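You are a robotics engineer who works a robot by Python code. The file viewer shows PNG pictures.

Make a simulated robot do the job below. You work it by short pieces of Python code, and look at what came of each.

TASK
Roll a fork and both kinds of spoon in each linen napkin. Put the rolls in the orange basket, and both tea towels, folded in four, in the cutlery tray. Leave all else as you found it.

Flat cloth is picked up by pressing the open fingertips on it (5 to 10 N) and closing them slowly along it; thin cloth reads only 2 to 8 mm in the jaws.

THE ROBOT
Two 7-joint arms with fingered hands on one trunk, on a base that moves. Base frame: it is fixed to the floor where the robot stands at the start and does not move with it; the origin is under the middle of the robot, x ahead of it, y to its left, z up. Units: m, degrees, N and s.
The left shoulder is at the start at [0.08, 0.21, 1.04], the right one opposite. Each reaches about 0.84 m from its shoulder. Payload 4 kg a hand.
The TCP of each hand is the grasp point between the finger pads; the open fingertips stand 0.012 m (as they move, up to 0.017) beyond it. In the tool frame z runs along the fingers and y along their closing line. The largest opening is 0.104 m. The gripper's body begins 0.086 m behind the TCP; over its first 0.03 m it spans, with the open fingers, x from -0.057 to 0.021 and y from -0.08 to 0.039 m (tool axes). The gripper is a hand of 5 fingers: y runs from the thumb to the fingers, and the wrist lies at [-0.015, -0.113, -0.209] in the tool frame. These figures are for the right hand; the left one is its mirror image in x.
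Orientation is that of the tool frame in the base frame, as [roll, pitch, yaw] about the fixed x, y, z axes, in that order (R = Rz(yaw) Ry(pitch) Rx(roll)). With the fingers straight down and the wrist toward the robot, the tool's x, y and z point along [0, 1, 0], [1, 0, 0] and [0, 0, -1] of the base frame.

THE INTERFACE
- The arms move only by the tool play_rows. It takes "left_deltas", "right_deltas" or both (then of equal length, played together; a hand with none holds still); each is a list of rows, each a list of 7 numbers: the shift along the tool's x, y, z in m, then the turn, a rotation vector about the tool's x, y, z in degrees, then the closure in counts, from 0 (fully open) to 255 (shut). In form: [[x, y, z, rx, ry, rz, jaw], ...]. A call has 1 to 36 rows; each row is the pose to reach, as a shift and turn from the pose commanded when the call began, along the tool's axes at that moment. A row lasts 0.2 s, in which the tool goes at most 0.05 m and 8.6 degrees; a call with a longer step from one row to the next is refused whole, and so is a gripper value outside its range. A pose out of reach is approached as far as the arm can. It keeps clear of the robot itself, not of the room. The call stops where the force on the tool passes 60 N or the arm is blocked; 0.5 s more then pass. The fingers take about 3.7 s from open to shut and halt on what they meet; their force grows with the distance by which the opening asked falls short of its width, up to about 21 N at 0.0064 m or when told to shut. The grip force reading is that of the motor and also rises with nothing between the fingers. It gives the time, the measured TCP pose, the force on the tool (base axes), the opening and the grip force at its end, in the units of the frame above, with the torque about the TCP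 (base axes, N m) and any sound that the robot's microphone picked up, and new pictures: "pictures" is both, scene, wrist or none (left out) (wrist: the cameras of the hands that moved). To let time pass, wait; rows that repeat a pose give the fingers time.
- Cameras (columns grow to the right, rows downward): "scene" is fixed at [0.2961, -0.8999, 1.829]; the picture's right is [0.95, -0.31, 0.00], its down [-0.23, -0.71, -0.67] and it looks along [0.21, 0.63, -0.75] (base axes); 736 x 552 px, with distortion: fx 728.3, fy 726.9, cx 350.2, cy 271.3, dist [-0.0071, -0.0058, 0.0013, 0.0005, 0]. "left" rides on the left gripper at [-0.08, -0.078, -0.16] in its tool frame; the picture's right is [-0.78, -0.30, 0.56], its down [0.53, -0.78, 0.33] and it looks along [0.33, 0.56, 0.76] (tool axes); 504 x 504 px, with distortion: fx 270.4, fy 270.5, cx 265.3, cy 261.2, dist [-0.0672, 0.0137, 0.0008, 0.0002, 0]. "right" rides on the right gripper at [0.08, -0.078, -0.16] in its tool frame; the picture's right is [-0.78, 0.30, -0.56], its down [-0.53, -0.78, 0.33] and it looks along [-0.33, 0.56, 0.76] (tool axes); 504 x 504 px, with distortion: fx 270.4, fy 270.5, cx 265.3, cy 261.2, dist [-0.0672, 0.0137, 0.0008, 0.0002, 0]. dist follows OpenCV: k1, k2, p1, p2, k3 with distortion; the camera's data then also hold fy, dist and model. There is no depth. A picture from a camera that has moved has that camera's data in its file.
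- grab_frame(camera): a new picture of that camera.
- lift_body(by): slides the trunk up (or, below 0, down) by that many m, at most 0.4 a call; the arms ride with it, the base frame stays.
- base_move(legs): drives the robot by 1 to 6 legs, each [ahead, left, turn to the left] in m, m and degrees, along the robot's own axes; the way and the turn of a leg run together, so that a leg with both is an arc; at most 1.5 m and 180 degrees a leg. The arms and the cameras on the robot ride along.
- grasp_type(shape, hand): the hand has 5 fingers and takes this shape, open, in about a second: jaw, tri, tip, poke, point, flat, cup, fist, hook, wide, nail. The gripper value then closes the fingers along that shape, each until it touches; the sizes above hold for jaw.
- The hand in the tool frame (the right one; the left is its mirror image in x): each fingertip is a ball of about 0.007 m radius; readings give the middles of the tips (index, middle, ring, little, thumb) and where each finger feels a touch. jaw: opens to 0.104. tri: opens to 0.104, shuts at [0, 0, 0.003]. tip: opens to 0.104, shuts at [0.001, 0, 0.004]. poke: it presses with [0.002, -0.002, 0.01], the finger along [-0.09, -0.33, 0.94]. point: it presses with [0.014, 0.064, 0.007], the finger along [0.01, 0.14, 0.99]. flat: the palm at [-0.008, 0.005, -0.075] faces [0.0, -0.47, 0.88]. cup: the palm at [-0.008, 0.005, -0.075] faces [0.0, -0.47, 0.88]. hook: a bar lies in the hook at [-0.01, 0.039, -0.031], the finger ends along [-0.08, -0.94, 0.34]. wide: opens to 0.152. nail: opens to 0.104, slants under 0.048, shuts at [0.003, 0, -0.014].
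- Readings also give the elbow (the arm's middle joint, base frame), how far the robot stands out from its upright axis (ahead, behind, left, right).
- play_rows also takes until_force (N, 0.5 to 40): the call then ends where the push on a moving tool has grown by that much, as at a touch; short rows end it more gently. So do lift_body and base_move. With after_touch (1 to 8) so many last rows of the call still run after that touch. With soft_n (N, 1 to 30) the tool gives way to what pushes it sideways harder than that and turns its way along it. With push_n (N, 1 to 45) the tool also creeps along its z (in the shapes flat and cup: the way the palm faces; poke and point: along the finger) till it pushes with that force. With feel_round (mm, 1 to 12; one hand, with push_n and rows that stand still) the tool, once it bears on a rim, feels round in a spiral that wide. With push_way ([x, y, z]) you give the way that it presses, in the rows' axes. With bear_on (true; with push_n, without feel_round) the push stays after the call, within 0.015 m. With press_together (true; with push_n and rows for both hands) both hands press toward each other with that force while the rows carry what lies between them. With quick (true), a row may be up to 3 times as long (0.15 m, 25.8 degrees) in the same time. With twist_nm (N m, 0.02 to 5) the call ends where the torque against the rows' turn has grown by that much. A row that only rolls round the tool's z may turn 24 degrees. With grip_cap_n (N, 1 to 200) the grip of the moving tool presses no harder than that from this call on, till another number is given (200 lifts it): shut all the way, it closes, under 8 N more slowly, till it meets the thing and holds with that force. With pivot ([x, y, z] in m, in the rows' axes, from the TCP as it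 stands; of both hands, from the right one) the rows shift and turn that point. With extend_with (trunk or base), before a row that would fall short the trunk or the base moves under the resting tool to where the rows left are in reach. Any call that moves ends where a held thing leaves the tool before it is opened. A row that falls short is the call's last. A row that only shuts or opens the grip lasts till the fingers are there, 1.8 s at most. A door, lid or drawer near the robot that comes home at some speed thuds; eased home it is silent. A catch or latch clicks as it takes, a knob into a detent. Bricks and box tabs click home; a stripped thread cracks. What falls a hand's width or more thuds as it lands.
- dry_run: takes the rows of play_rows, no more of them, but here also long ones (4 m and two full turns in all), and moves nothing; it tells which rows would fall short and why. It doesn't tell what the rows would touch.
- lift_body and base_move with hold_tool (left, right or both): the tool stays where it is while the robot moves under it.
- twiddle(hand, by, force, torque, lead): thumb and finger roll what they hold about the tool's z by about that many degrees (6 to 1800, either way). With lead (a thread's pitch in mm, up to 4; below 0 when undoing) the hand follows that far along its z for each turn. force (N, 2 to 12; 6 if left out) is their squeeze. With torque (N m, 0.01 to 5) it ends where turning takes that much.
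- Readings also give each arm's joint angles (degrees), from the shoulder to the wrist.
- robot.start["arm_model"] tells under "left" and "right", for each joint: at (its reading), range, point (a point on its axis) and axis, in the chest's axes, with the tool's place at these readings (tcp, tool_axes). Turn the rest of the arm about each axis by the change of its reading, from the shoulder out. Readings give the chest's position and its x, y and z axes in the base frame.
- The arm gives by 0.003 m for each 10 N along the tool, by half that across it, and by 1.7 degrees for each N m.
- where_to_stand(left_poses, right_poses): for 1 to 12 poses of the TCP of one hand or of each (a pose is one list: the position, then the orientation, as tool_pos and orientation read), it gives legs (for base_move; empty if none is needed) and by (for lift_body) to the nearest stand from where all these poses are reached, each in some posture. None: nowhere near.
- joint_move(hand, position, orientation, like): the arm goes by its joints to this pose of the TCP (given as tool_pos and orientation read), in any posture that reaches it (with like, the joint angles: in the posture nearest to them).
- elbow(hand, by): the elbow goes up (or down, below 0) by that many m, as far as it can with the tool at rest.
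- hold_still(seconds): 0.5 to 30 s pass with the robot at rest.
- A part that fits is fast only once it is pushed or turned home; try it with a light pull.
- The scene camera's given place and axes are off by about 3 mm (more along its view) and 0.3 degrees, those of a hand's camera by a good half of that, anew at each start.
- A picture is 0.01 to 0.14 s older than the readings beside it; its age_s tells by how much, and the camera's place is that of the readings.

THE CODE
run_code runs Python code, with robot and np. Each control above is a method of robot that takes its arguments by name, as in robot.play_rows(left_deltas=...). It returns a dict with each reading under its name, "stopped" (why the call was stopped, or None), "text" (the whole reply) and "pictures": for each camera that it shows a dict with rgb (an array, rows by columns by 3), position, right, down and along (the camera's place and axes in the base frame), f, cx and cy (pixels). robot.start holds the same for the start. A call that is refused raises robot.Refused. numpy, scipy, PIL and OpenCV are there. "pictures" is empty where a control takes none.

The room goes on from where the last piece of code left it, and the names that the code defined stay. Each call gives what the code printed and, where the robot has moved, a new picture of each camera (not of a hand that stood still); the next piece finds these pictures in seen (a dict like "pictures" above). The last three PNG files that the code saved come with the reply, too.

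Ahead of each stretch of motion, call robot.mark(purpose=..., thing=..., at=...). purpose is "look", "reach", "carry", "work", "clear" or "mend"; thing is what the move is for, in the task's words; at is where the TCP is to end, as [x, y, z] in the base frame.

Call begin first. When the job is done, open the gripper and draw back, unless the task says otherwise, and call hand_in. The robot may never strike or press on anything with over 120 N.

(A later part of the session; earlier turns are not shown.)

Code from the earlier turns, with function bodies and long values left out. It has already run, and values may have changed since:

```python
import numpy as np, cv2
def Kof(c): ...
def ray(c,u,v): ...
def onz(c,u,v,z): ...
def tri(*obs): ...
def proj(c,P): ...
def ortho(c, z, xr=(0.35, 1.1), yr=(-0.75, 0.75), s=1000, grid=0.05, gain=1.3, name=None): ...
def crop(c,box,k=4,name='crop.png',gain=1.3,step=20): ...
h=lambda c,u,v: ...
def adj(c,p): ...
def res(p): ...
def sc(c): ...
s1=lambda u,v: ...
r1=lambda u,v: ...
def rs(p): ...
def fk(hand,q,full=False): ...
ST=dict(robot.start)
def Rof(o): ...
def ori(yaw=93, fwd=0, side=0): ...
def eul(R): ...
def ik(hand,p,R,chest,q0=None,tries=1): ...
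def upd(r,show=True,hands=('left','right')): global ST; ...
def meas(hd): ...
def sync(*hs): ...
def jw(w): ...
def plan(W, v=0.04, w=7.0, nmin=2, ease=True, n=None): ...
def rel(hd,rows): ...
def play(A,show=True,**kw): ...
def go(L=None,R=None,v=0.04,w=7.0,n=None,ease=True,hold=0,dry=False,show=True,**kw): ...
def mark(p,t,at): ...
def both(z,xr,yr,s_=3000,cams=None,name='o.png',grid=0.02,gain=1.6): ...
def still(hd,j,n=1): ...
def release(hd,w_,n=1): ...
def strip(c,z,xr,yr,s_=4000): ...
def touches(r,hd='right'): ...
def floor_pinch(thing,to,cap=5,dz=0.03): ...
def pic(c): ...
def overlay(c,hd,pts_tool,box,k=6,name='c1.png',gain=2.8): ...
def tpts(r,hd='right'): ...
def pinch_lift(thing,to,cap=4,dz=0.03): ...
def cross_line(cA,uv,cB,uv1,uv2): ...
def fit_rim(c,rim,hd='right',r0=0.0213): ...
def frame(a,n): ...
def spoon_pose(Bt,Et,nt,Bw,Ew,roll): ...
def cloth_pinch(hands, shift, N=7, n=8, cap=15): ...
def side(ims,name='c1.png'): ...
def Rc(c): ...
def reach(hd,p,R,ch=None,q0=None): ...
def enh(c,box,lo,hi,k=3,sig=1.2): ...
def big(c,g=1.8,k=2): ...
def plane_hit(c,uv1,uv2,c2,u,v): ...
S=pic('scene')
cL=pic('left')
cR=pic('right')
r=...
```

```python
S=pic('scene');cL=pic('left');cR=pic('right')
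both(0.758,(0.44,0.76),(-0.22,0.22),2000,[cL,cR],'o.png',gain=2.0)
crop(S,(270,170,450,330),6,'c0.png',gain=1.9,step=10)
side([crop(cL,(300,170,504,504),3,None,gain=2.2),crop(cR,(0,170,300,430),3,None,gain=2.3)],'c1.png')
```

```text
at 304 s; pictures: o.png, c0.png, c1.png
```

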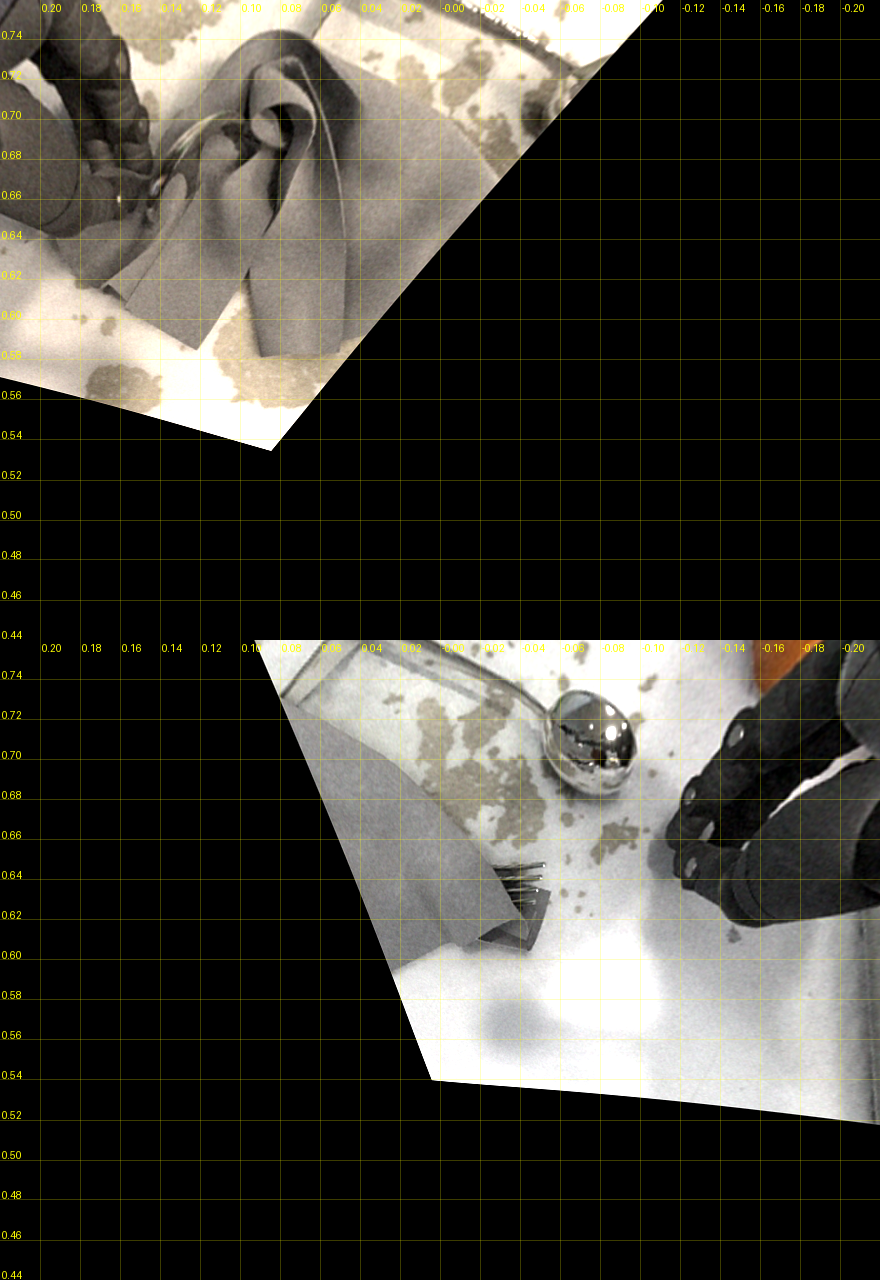

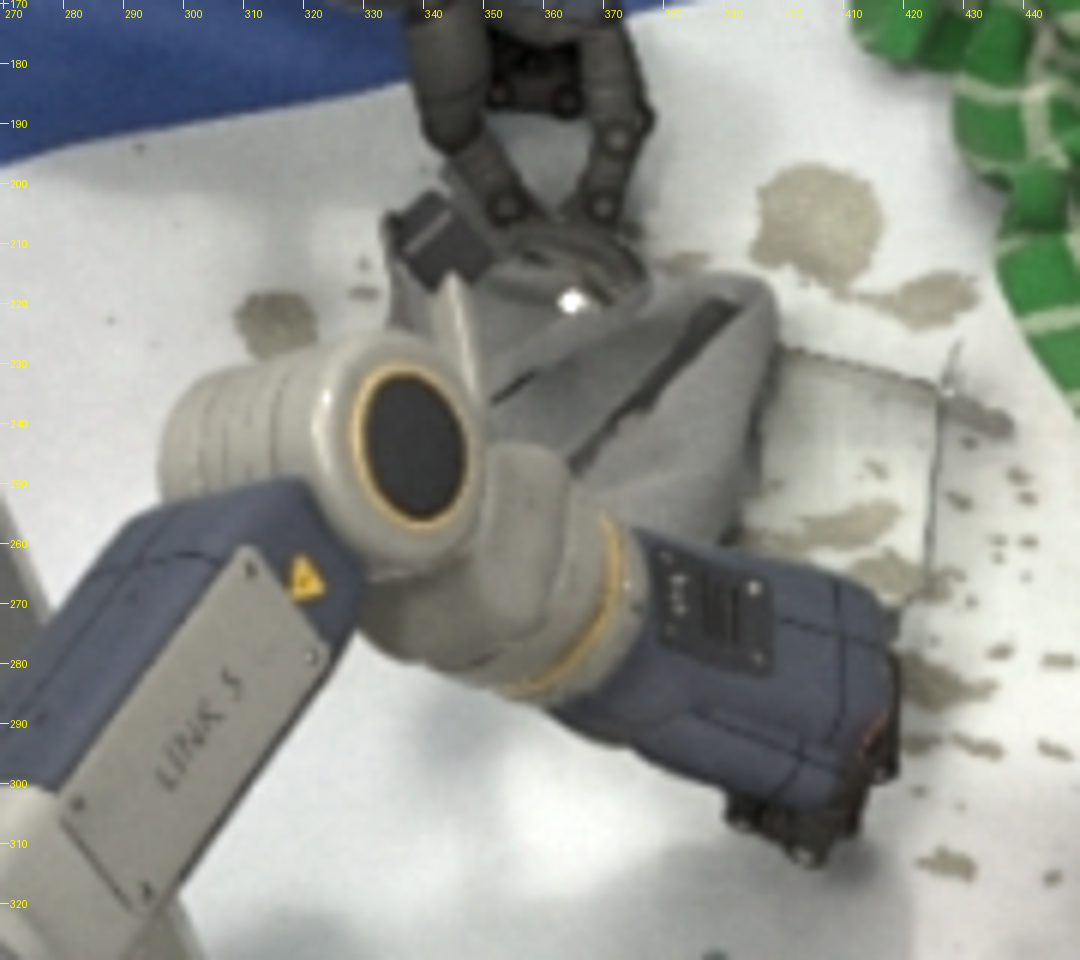

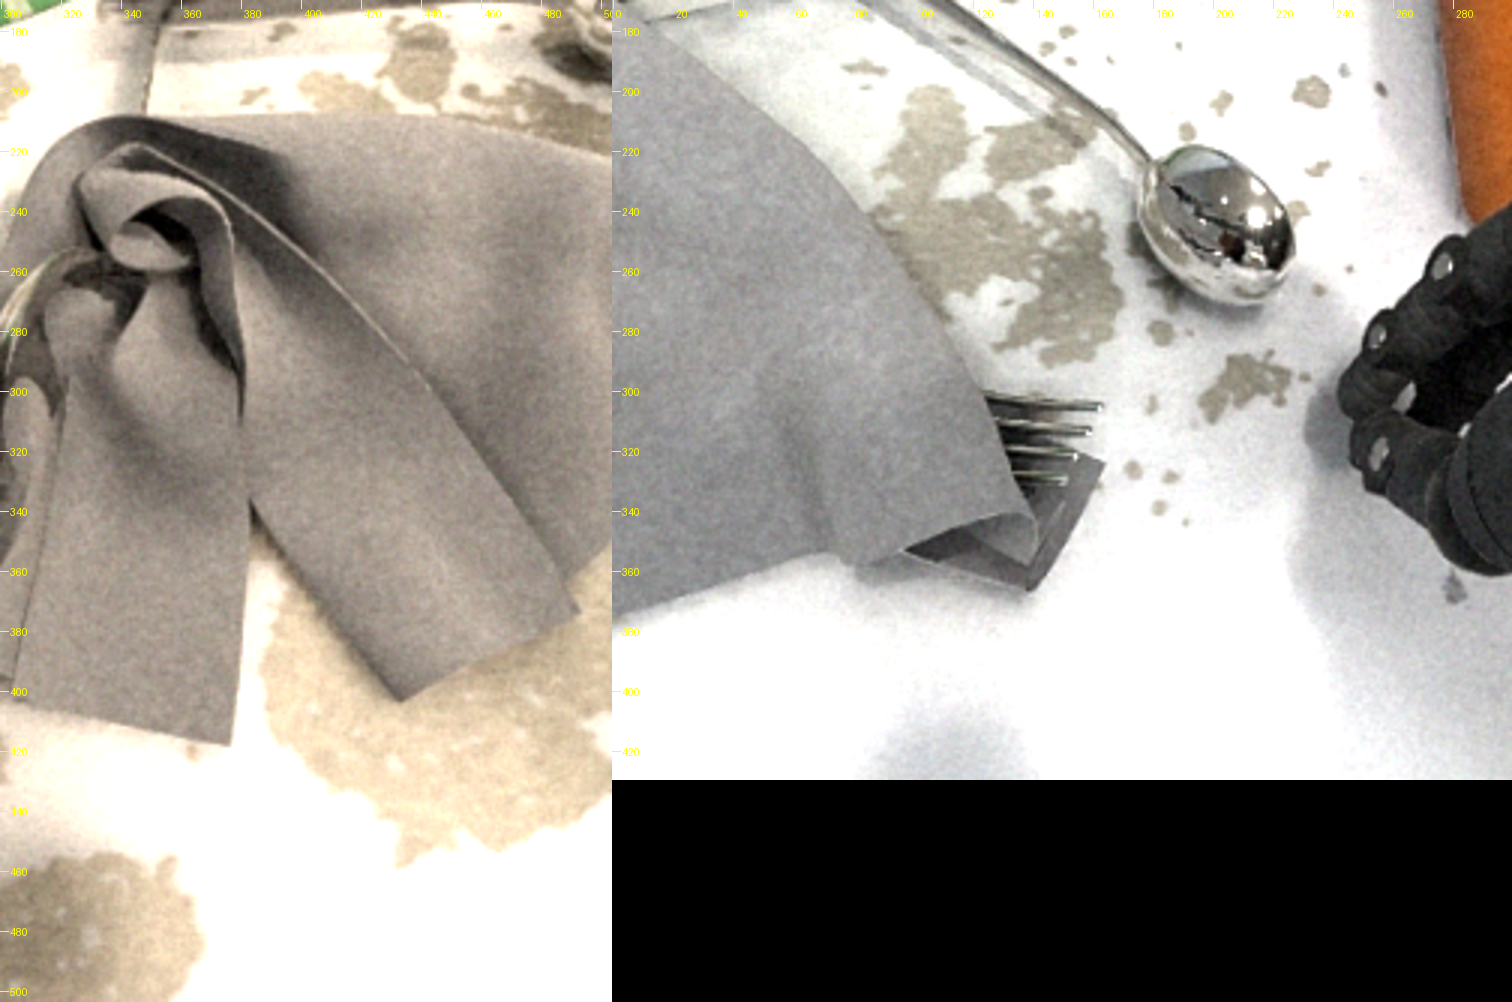

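```python
S0,cL0,cR0=S,cL,cR
S=pic('scene');cL=pic('left');cR=pic('right')
side([crop(S,(310,170,460,310),6,None,gain=1.9,step=10),crop(cL,(230,130,504,430),3,None,gain=2.2)],'c1.png')
both(0.758,(0.52,0.86),(-0.14,0.22),2000,[cL,cR],'o.png',gain=2.0)
```

```text
at 306 s; pictures: c1.png, o.png
```

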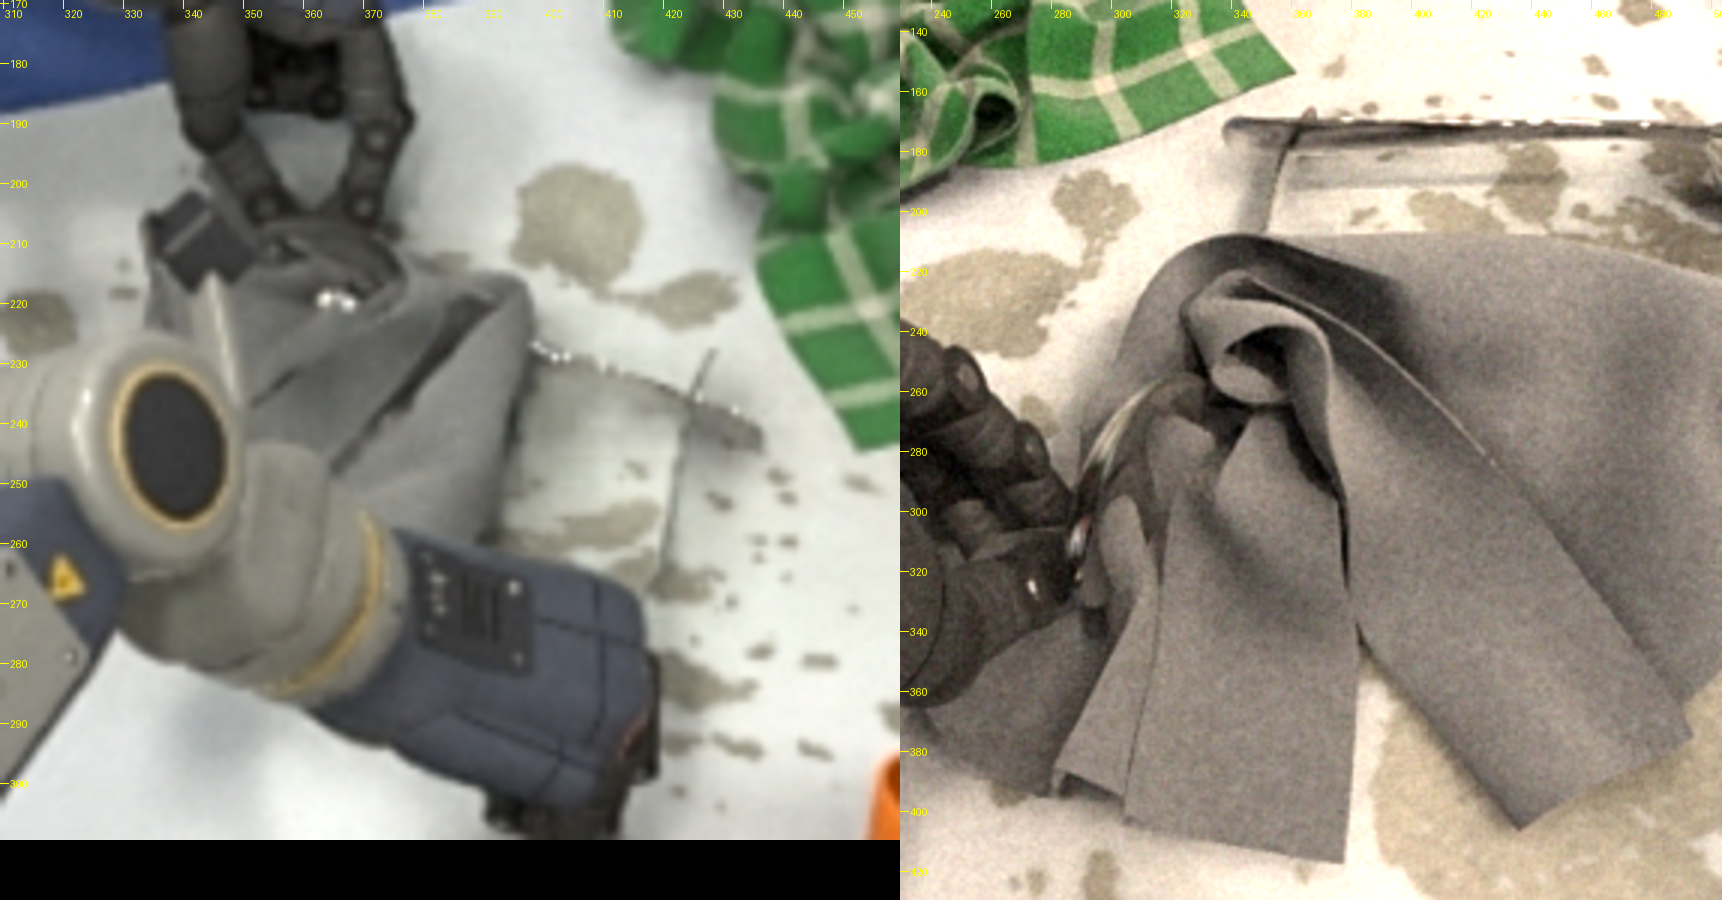

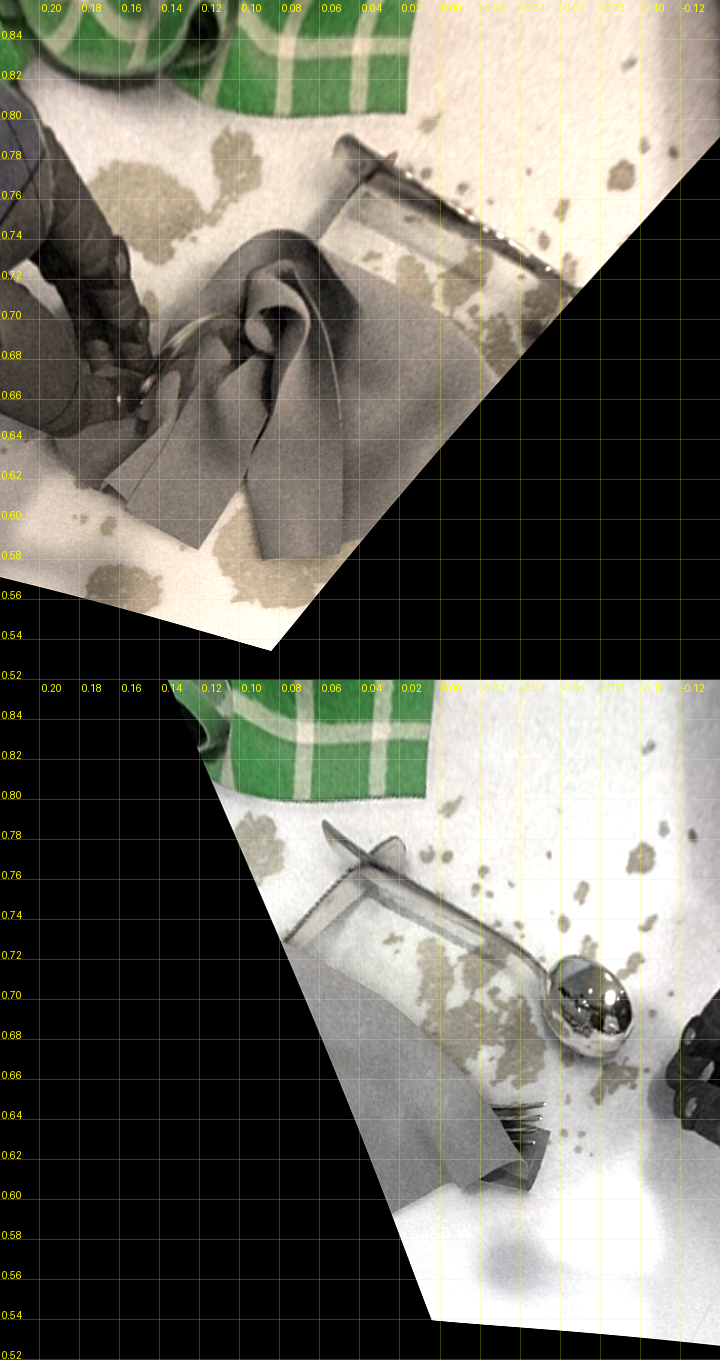

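```python
mark('mend','oval spoon',(0.749,0.054,0.762))
print(reach('right',(0.749,0.054,0.762),ori(132,3,4)))
r=go(R=[((0.66,-0.09,0.825),ori(88,4,8),jw(0.012)),((0.742,0.046,0.822),ori(128,3,4),jw(0.026)),((0.749,0.054,0.792),ori(132,3,4),jw(0.026))],v=0.04,w=7)
S=pic('scene');cL=pic('left');cR=pic('right')
both(0.76,(0.62,0.82),(-0.04,0.20),3000,[cL,cR],'o.png',gain=2.0)
```

```text
([8, 61, -63, 39, 71, -46, -24], np.float64(0.0), 37, [0.41, -0.19, 0.99])
t 309.3 stopped: None
  right [0.7494, 0.0528, 0.7915] [177.2, -4.0, 132.0] F [-0.4, -0.3, -0.3] w 0.0273 gf 0.1 q [13.0, 69.9, -81.8, 44.1, 84.6, -42.9, -16.5] el [0.43, -0.223, 1.035]
  > right joints allow a turn about the tool's z of: [100.0, -30.0]
  > stops so far: 1, the hardest at 63 N
at 309 s; pictures: scene, right, o.png
```

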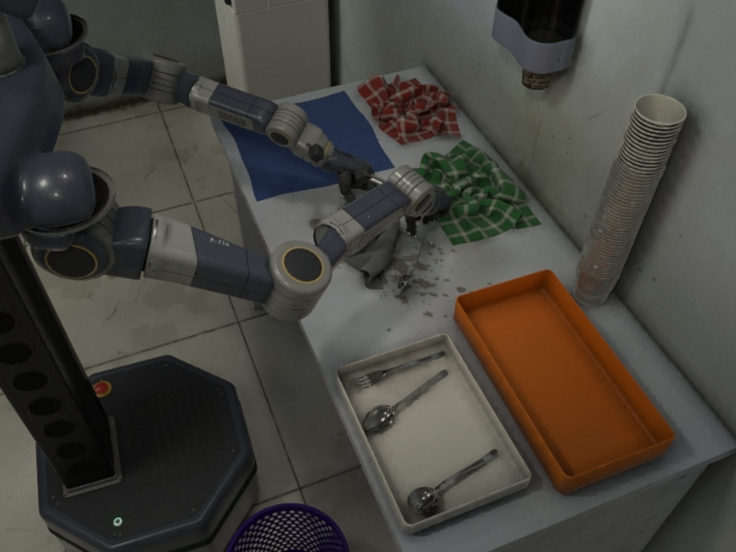

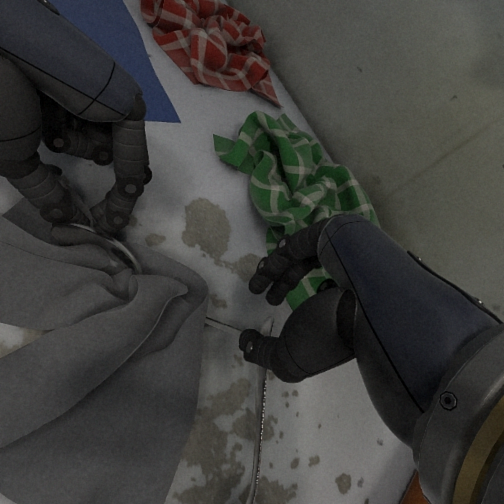

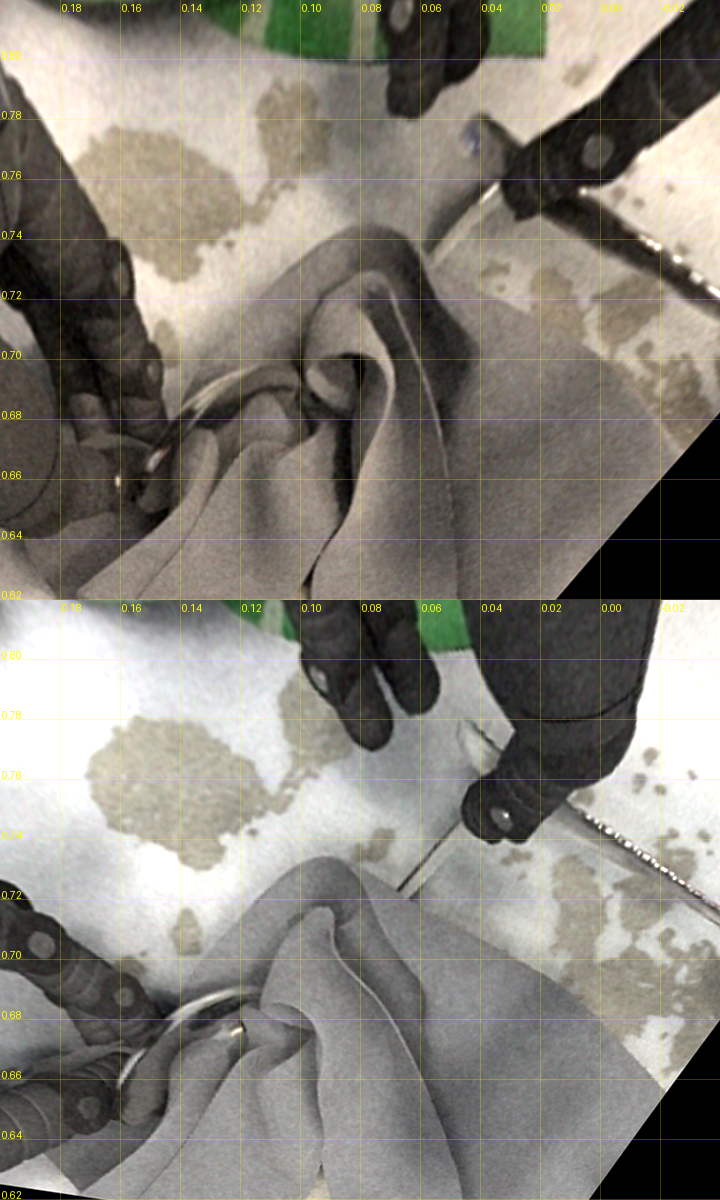

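```python
r=go(R=[((0.743,0.050,0.775),ori(134,2,2),jw(0.022)),((0.743,0.050,0.7625),ori(135,2,2),jw(0.02))],v=0.015,n=4,show=False)
r=play(still('right',255,5),grip_cap_n=6)
S=pic('scene');cL=pic('left');cR=pic('right')
both(0.765,(0.60,0.80),(-0.02,0.22),3000,[cL,cR],'o.png',gain=2.0)
```

```text
t 314.6 stopped: None
  right [0.7427, 0.0491, 0.7626] [178.2, -2.1, 134.7] F [-0.8, -0.5, 0.8] w 0.0 gf 6.1 q [12.2, 67.2, -81.7, 42.1, 84.2, -41.9, -21.7] el [0.426, -0.218, 1.022]
  > left_mean force: [0.22, 0.08, 0.93]
  > right_mean force: [-1.04, -0.71, 0.98]
  > right_touch: [[0.0081, -0.0033, 0.0031], [-0.0095, -0.0029, 0.0022], -, -, [0.0014, -0.0064, 0.0053]]
  > right joints allow a turn about the tool's z of: [100.0, -30.0]
  > stops so far: 1, the hardest at 63 N
at 315 s; pictures: scene, right, o.png
```

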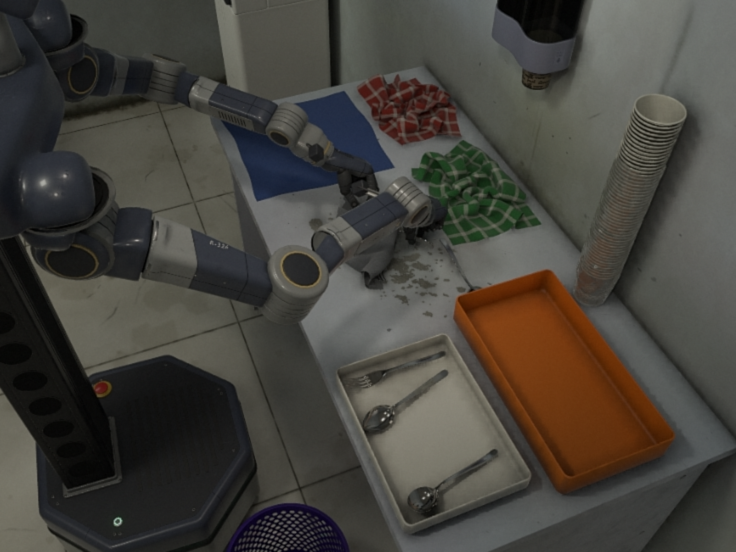

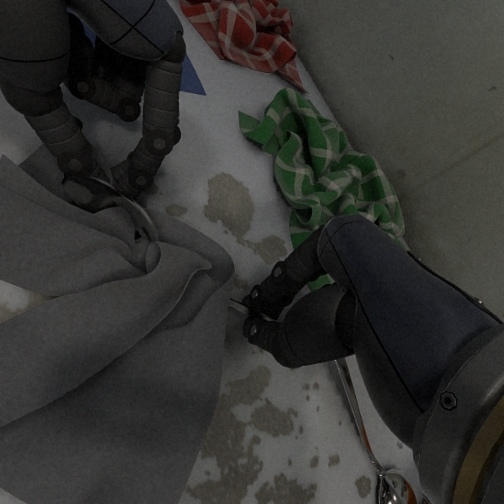

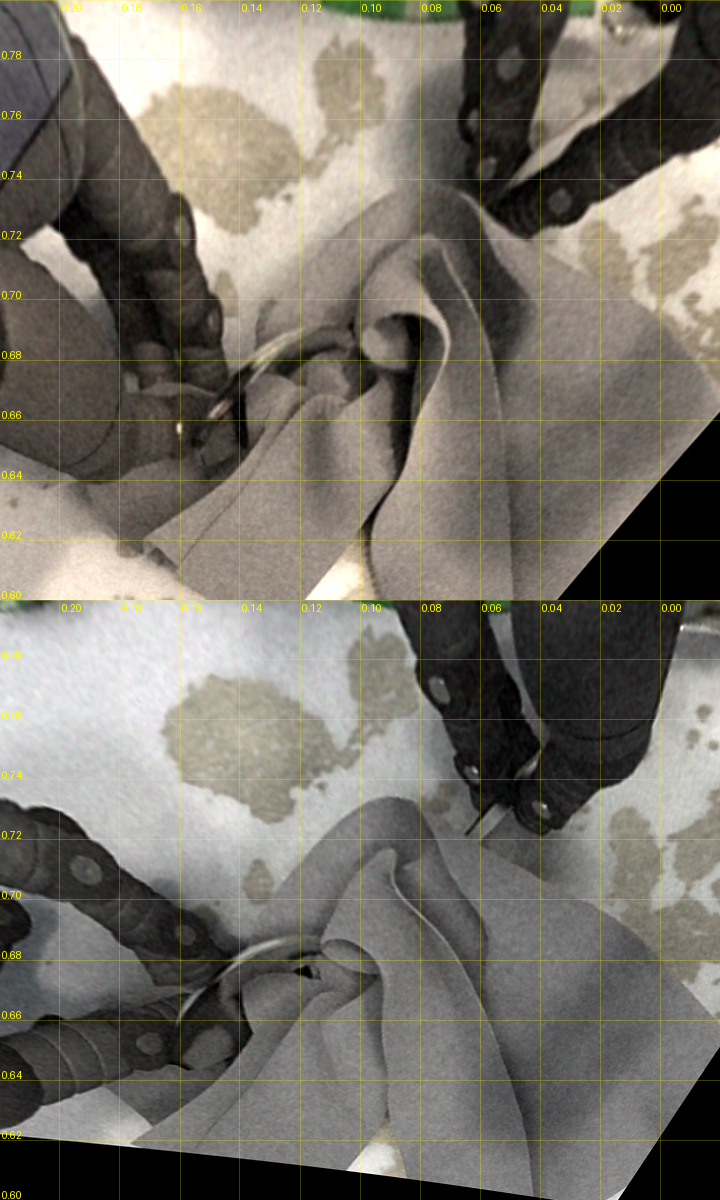

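```python
side([crop(cL,(250,230,370,350),7,None,gain=2.6,step=10),crop(cR,(50,150,190,290),6,None,gain=2.8,step=10)],'c1.png')
crop(S,(330,170,490,310),6,'c0.png',gain=1.9,step=10)
```

```text
at 315 s; pictures: c1.png, c0.png
```

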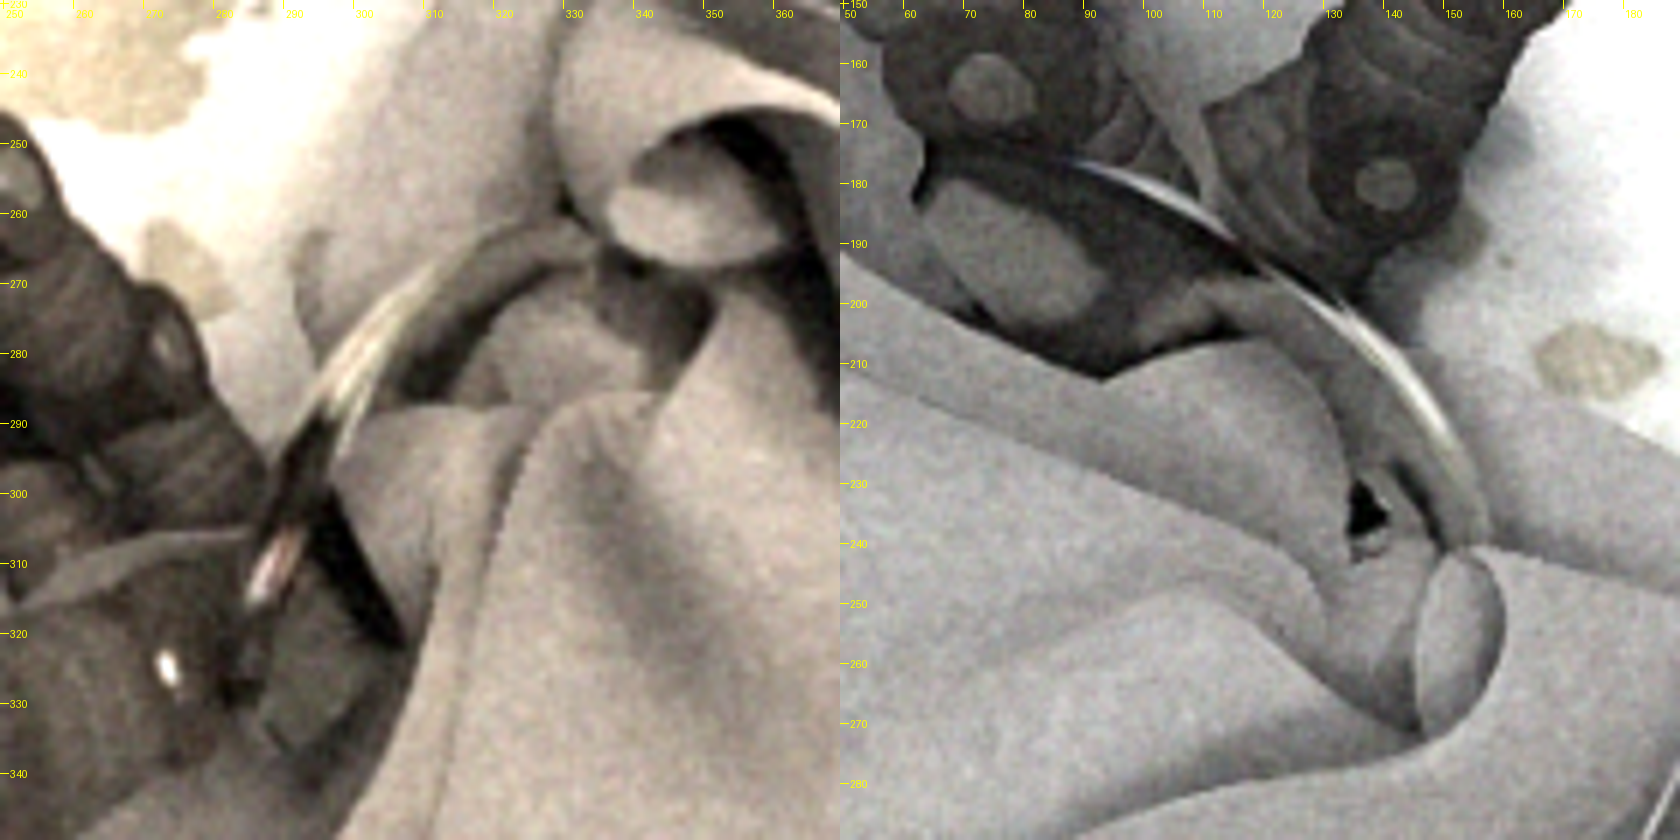

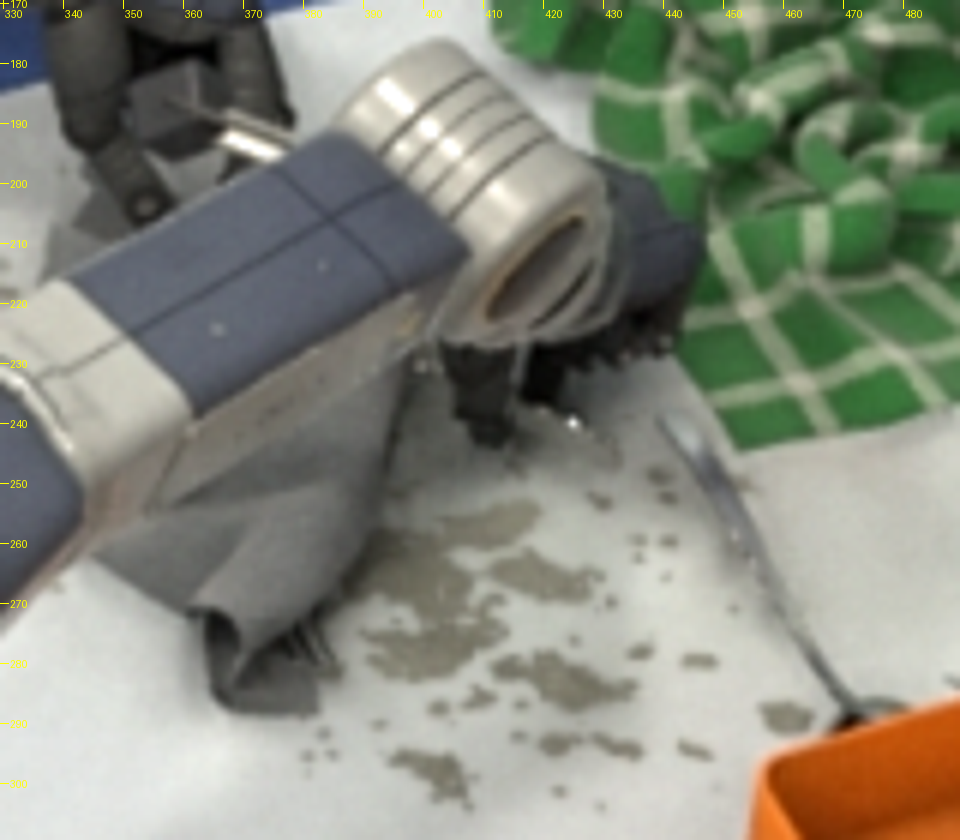

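```python
cl=np.array([(281,326),(286,313),(291,297),(299,282),(308,270),(320,262),(332,262)],float)
cr=np.array([(64,175),(85,177),(105,183),(125,197),(140,209),(151,224),(155,240)],float)
def densify(a,n=200):
    t=np.linspace(0,len(a)-1,n);return np.stack([np.interp(t,range(len(a)),a[:,i]) for i in(0,1)],1)
def curve3(c1,a1,c2,a2):
    d=densify(a2);out=[]
    for u,v in a1:
        res=[tri((c1,u,v),(c2,*q)) for q in d];i=np.argmin([e[1][0] for e in res]);print((u,v),res[i],d[i].round())
curve3(cL,cl,cR,cr)
p,R=meas('left');print(p,[ (p+R.apply(t)).round(4) for t in ST['left_fingertips']])
```

```text
(np.float64(281.0), np.float64(326.0)) (array([0.6508, 0.155 , 0.7738]), [0.0, 0.0]) [ 77. 176.]
(np.float64(286.0), np.float64(313.0)) (array([0.655 , 0.1488, 0.7805]), [0.0, 0.0]) [ 89. 178.]
(np.float64(291.0), np.float64(297.0)) (array([0.6625, 0.1421, 0.7842]), [0.0, 0.0]) [107. 184.]
(np.float64(299.0), np.float64(282.0)) (array([0.6728, 0.1332, 0.7808]), [0.0, 0.0]) [129. 200.]
(np.float64(308.0), np.float64(270.0)) (array([0.6756, 0.1247, 0.7861]), [0.0003, 0.0003]) [139. 208.]
(np.float64(320.0), np.float64(262.0)) (array([0.6686, 0.118 , 0.8013]), [0.0, 0.0]) [134. 204.]
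(np.float64(332.0), np.float64(262.0)) (array([0.6525, 0.1165, 0.8219]), [0.0, 0.0]) [102. 182.]
[0.6666 0.1587 0.7667] [array([0.6754, 0.1485, 0.7671]), array([0.675 , 0.1652, 0.7602]), array([0.6591, 0.206 , 0.8156]), array([0.6566, 0.2191, 0.8168]), array([0.6615, 0.1574, 0.7644])]
at 315 s; pictures: none, as the robot has not moved
```

```python
sync()
play(still('right',255,2),grip_cap_n=15,show=False)
mark('mend','grey napkin',(0.67,0.195,0.84))
play(still('left',jw(0.025),1),show=False)
r=go(L=[((0.667,0.175,0.79),None,jw(0.028)),((0.675,0.20,0.85),ori(98,3,-22),jw(0.03))],v=0.03,show=False)
mark('mend','oval spoon',(0.712,0.022,0.787))
r=go(R=[((0.74,0.047,0.775),ori(131,2,10),255),((0.712,0.022,0.787),ori(103,2,18),255)],v=0.012,w=4)
S=pic('scene');cL=pic('left');cR=pic('right')
side([crop(cL,(200,150,504,504),3,None,gain=2.2),crop(cR,(0,150,300,504),3,None,gain=2.3)],'c1.png')
```

```text
t 322.1 stopped: None
  right [0.7121, 0.0221, 0.7864] [177.6, -18.2, 104.3] F [-0.7, -0.2, -0.8] w 0.0 gf 14.6 q [28.3, 66.6, -90.4, 66.2, 62.9, -37.8, 35.3] el [0.394, -0.288, 1.02]
  > right_touch: [[0.009, -0.0021, 0.0028], [-0.0084, -0.001, 0.0014], -, -, [0.0016, -0.0042, 0.003]]
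  > right joints allow a turn about the tool's z of: [100.0, -10.0]
  > stops so far: 1, the hardest at 63 N
at 322 s; pictures: scene, right, left, c1.png
```

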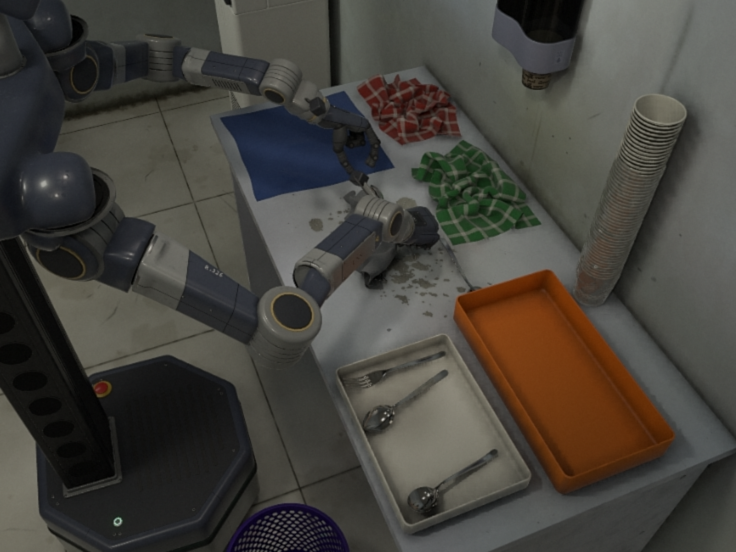

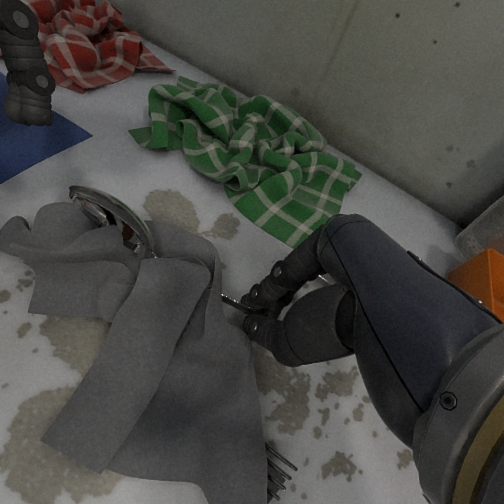

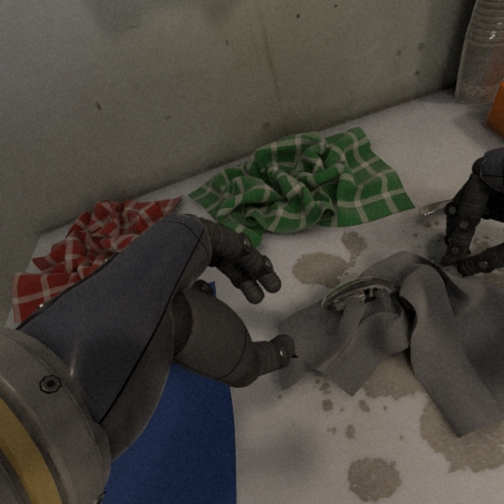

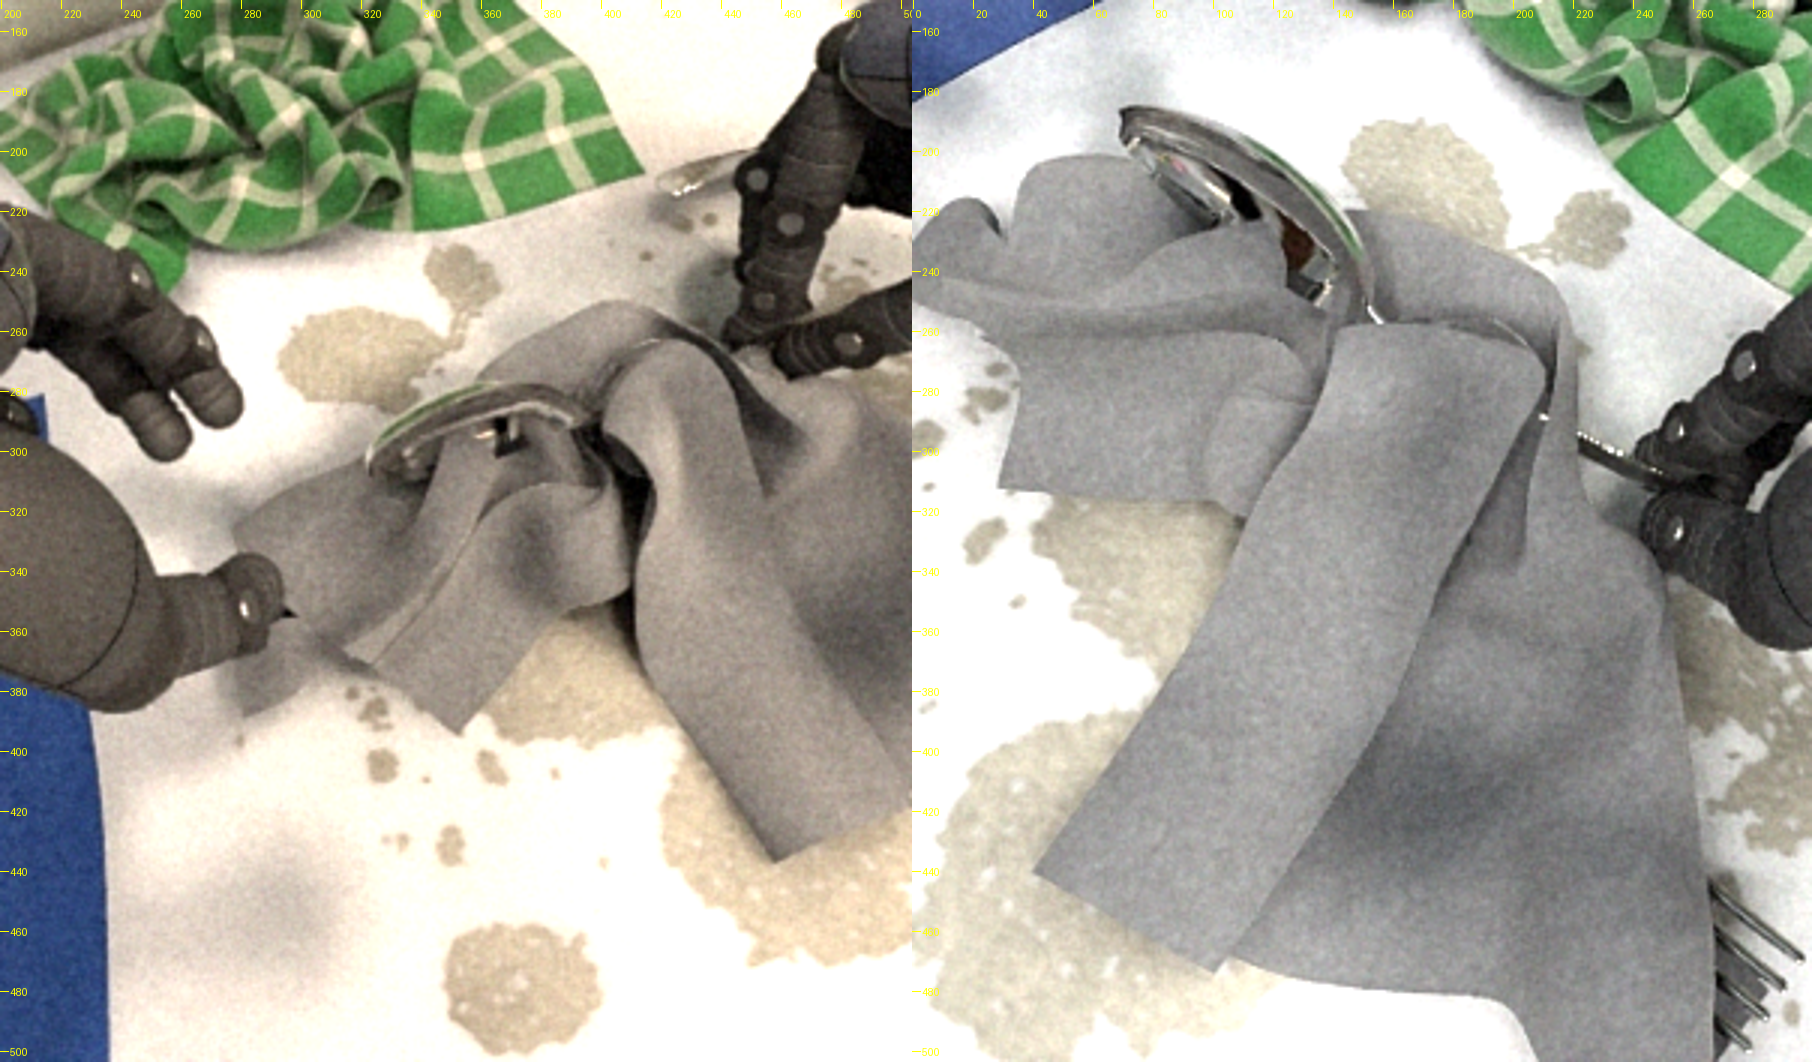

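```python
print('tip',tri((cL,323,304),(cR,70,189)),'neck',tri((cL,397,290),(cR,153,252)))
cl=np.array([(330,295),(342,286),(355,281),(370,279),(385,283)],float)
cr=np.array([(70,187),(85,187),(100,192),(115,199),(130,211),(143,227),(151,245)],float)
curve3(cL,cl,cR,cr)
side([crop(cL,(310,255,420,335),8,None,gain=2.4,step=10),crop(cR,(55,170,175,270),7,None,gain=2.5,step=10)],'c1.png')
```

```text
tip (array([0.6859, 0.1606, 0.82  ]), [0.0004, 0.0004]) neck (array([0.6881, 0.0983, 0.8091]), [0.002, 0.002])
(np.float64(330.0), np.float64(295.0)) (array([0.6891, 0.1535, 0.8251]), [0.0, 0.0]) [ 80. 187.]
(np.float64(342.0), np.float64(286.0)) (array([0.6937, 0.1423, 0.826 ]), [0.0, 0.0]) [100. 192.]
(np.float64(355.0), np.float64(281.0)) (array([0.6928, 0.1321, 0.8303]), [0.0, 0.0]) [111. 197.]
(np.float64(370.0), np.float64(279.0)) (array([0.683 , 0.1249, 0.8462]), [0.0, 0.0]) [101. 192.]
(np.float64(385.0), np.float64(283.0)) (array([0.6698, 0.1213, 0.8615]), [0.0, 0.0]) [ 75. 187.]
at 322 s; pictures: c1.png
```

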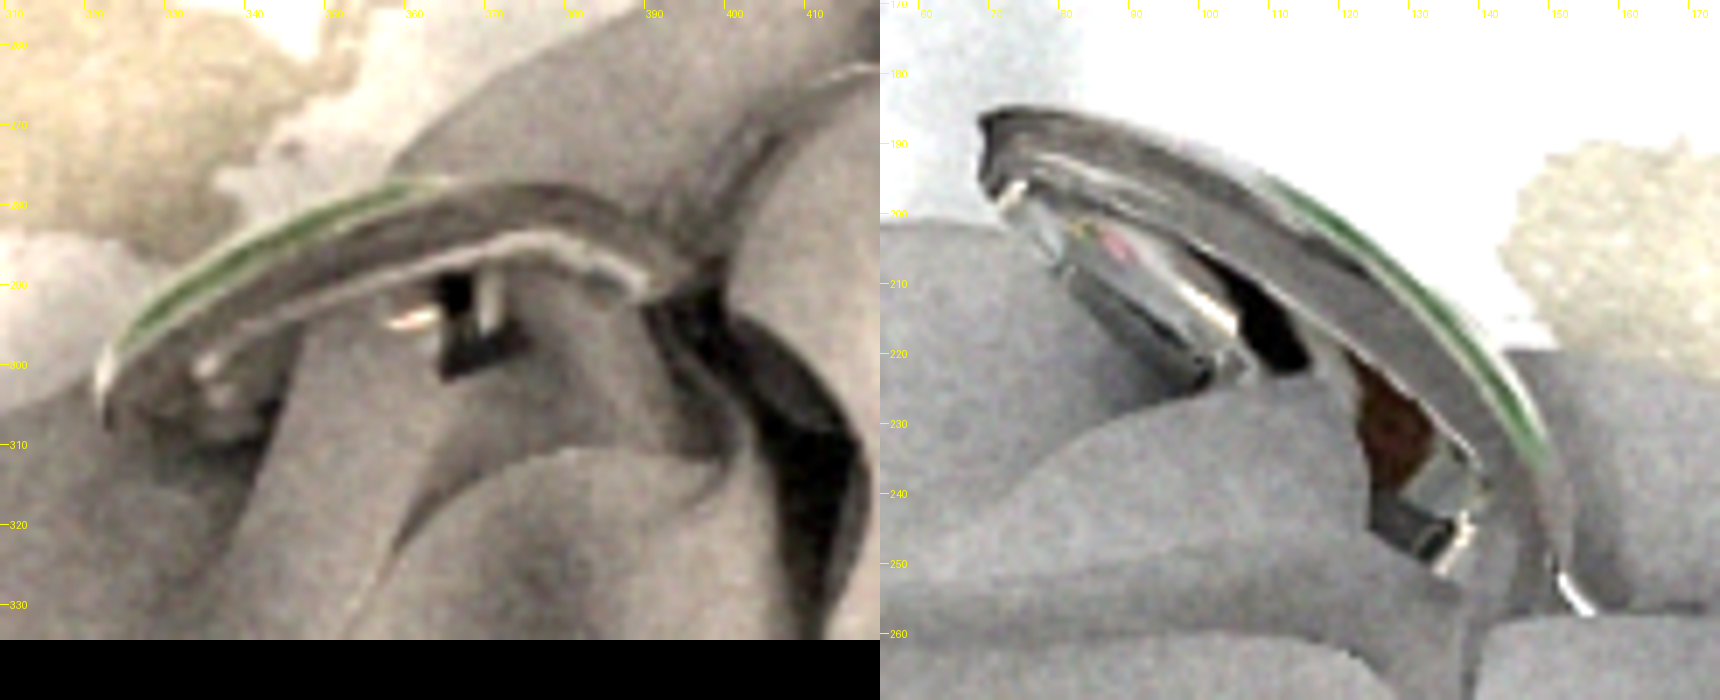

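```python
mark('mend','oval spoon',(0.692,0.144,0.823))
r=go(L=[((0.691,0.158,0.853),ori(96,3,-18),jw(0.028)),((0.692,0.144,0.823),ori(96,2,-16),jw(0.026))],v=0.02,show=False)
r=play(still('left',255,6),grip_cap_n=10)
print(r['left_fingertips'])
```

```text
t 326.4 stopped: None
  left [0.6923, 0.1423, 0.8228] [177.9, 16.0, 95.4] F [1.3, -1.0, 2.3] w 0.0011 gf 10.1 q [31.9, 63.9, -85.4, 81.8, 36.2, -57.4, 67.7] el [0.377, 0.438, 1.006]
  > left_mean force: [0.46, -0.47, 2.59]
  > left_touch: [[-0.0085, 0.006, 0.0059], [0.0066, 0.0033, 0.005], -, -, [0.0, -0.0038, -0.0056]]
  > right_mean force: [-1.08, 0.0, -0.9]
  > right_touch: [[0.0096, -0.0002, -0.0019], [-0.0118, -0.0015, 0.0016], -, -, [-0.0006, -0.0036, 0.0036]]
  > left joints allow a turn about the tool's z of: [30.0, -110.0]
  > stops so far: 1, the hardest at 63 N
[[-0.008, 0.01, 0.0041], [0.009, 0.0078, 0.0041], [0.0245, -0.0052, -0.065], [0.0376, -0.0059, -0.0711], [-0.001, -0.0048, 0.0029]]
at 326 s; pictures: scene, left
```

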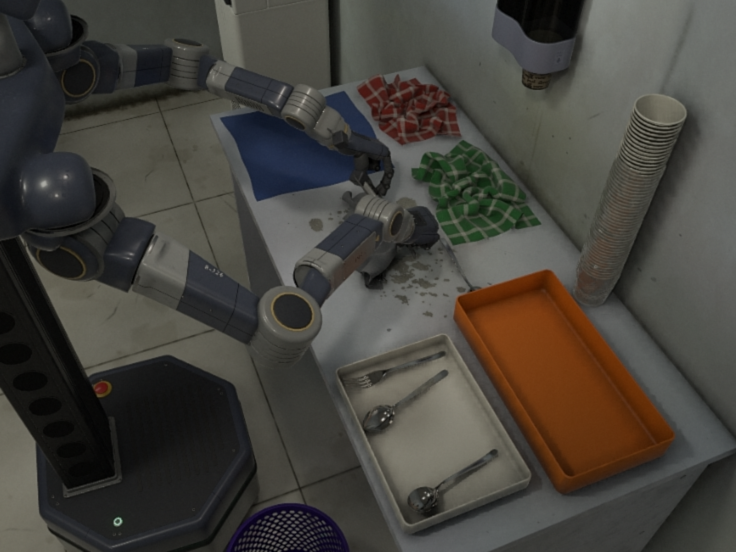

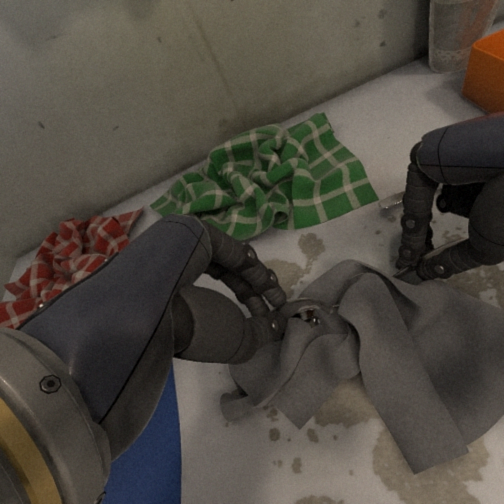

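```python
play(still('left',255,1),grip_cap_n=16,show=False)
mark('mend','grey napkin',(0.655,0.0,0.83))
play(still('right',jw(0.022),1),show=False)
r=go(R=[((0.711,0.012,0.818),None,jw(0.03)),((0.665,-0.005,0.83),ori(95,2,14),jw(0.036))],v=0.025)
S=pic('scene');cL=pic('left');cR=pic('right')
both(0.76,(0.54,0.80),(-0.10,0.20),2600,[cL,cR],'o.png',gain=2.0)
```

```text
t 330.2 stopped: None
  right [0.6651, -0.0061, 0.8294] [177.7, -14.1, 95.7] F [1.2, -0.1, -1.5] w 0.0348 gf 0.0 q [37.2, 70.3, -93.2, 87.0, 45.9, -50.9, 60.1] el [0.3739, -0.327, 1.04]
  > left_touch: [[-0.0077, 0.004, 0.0048], [0.0093, 0.0026, 0.0024], -, -, [0.0008, 0.0017, 0.0027]]
  > right joints allow a turn about the tool's z of: [140.0, -30.0]
  > stops so far: 1, the hardest at 63 N
at 330 s; pictures: scene, right, o.png
```

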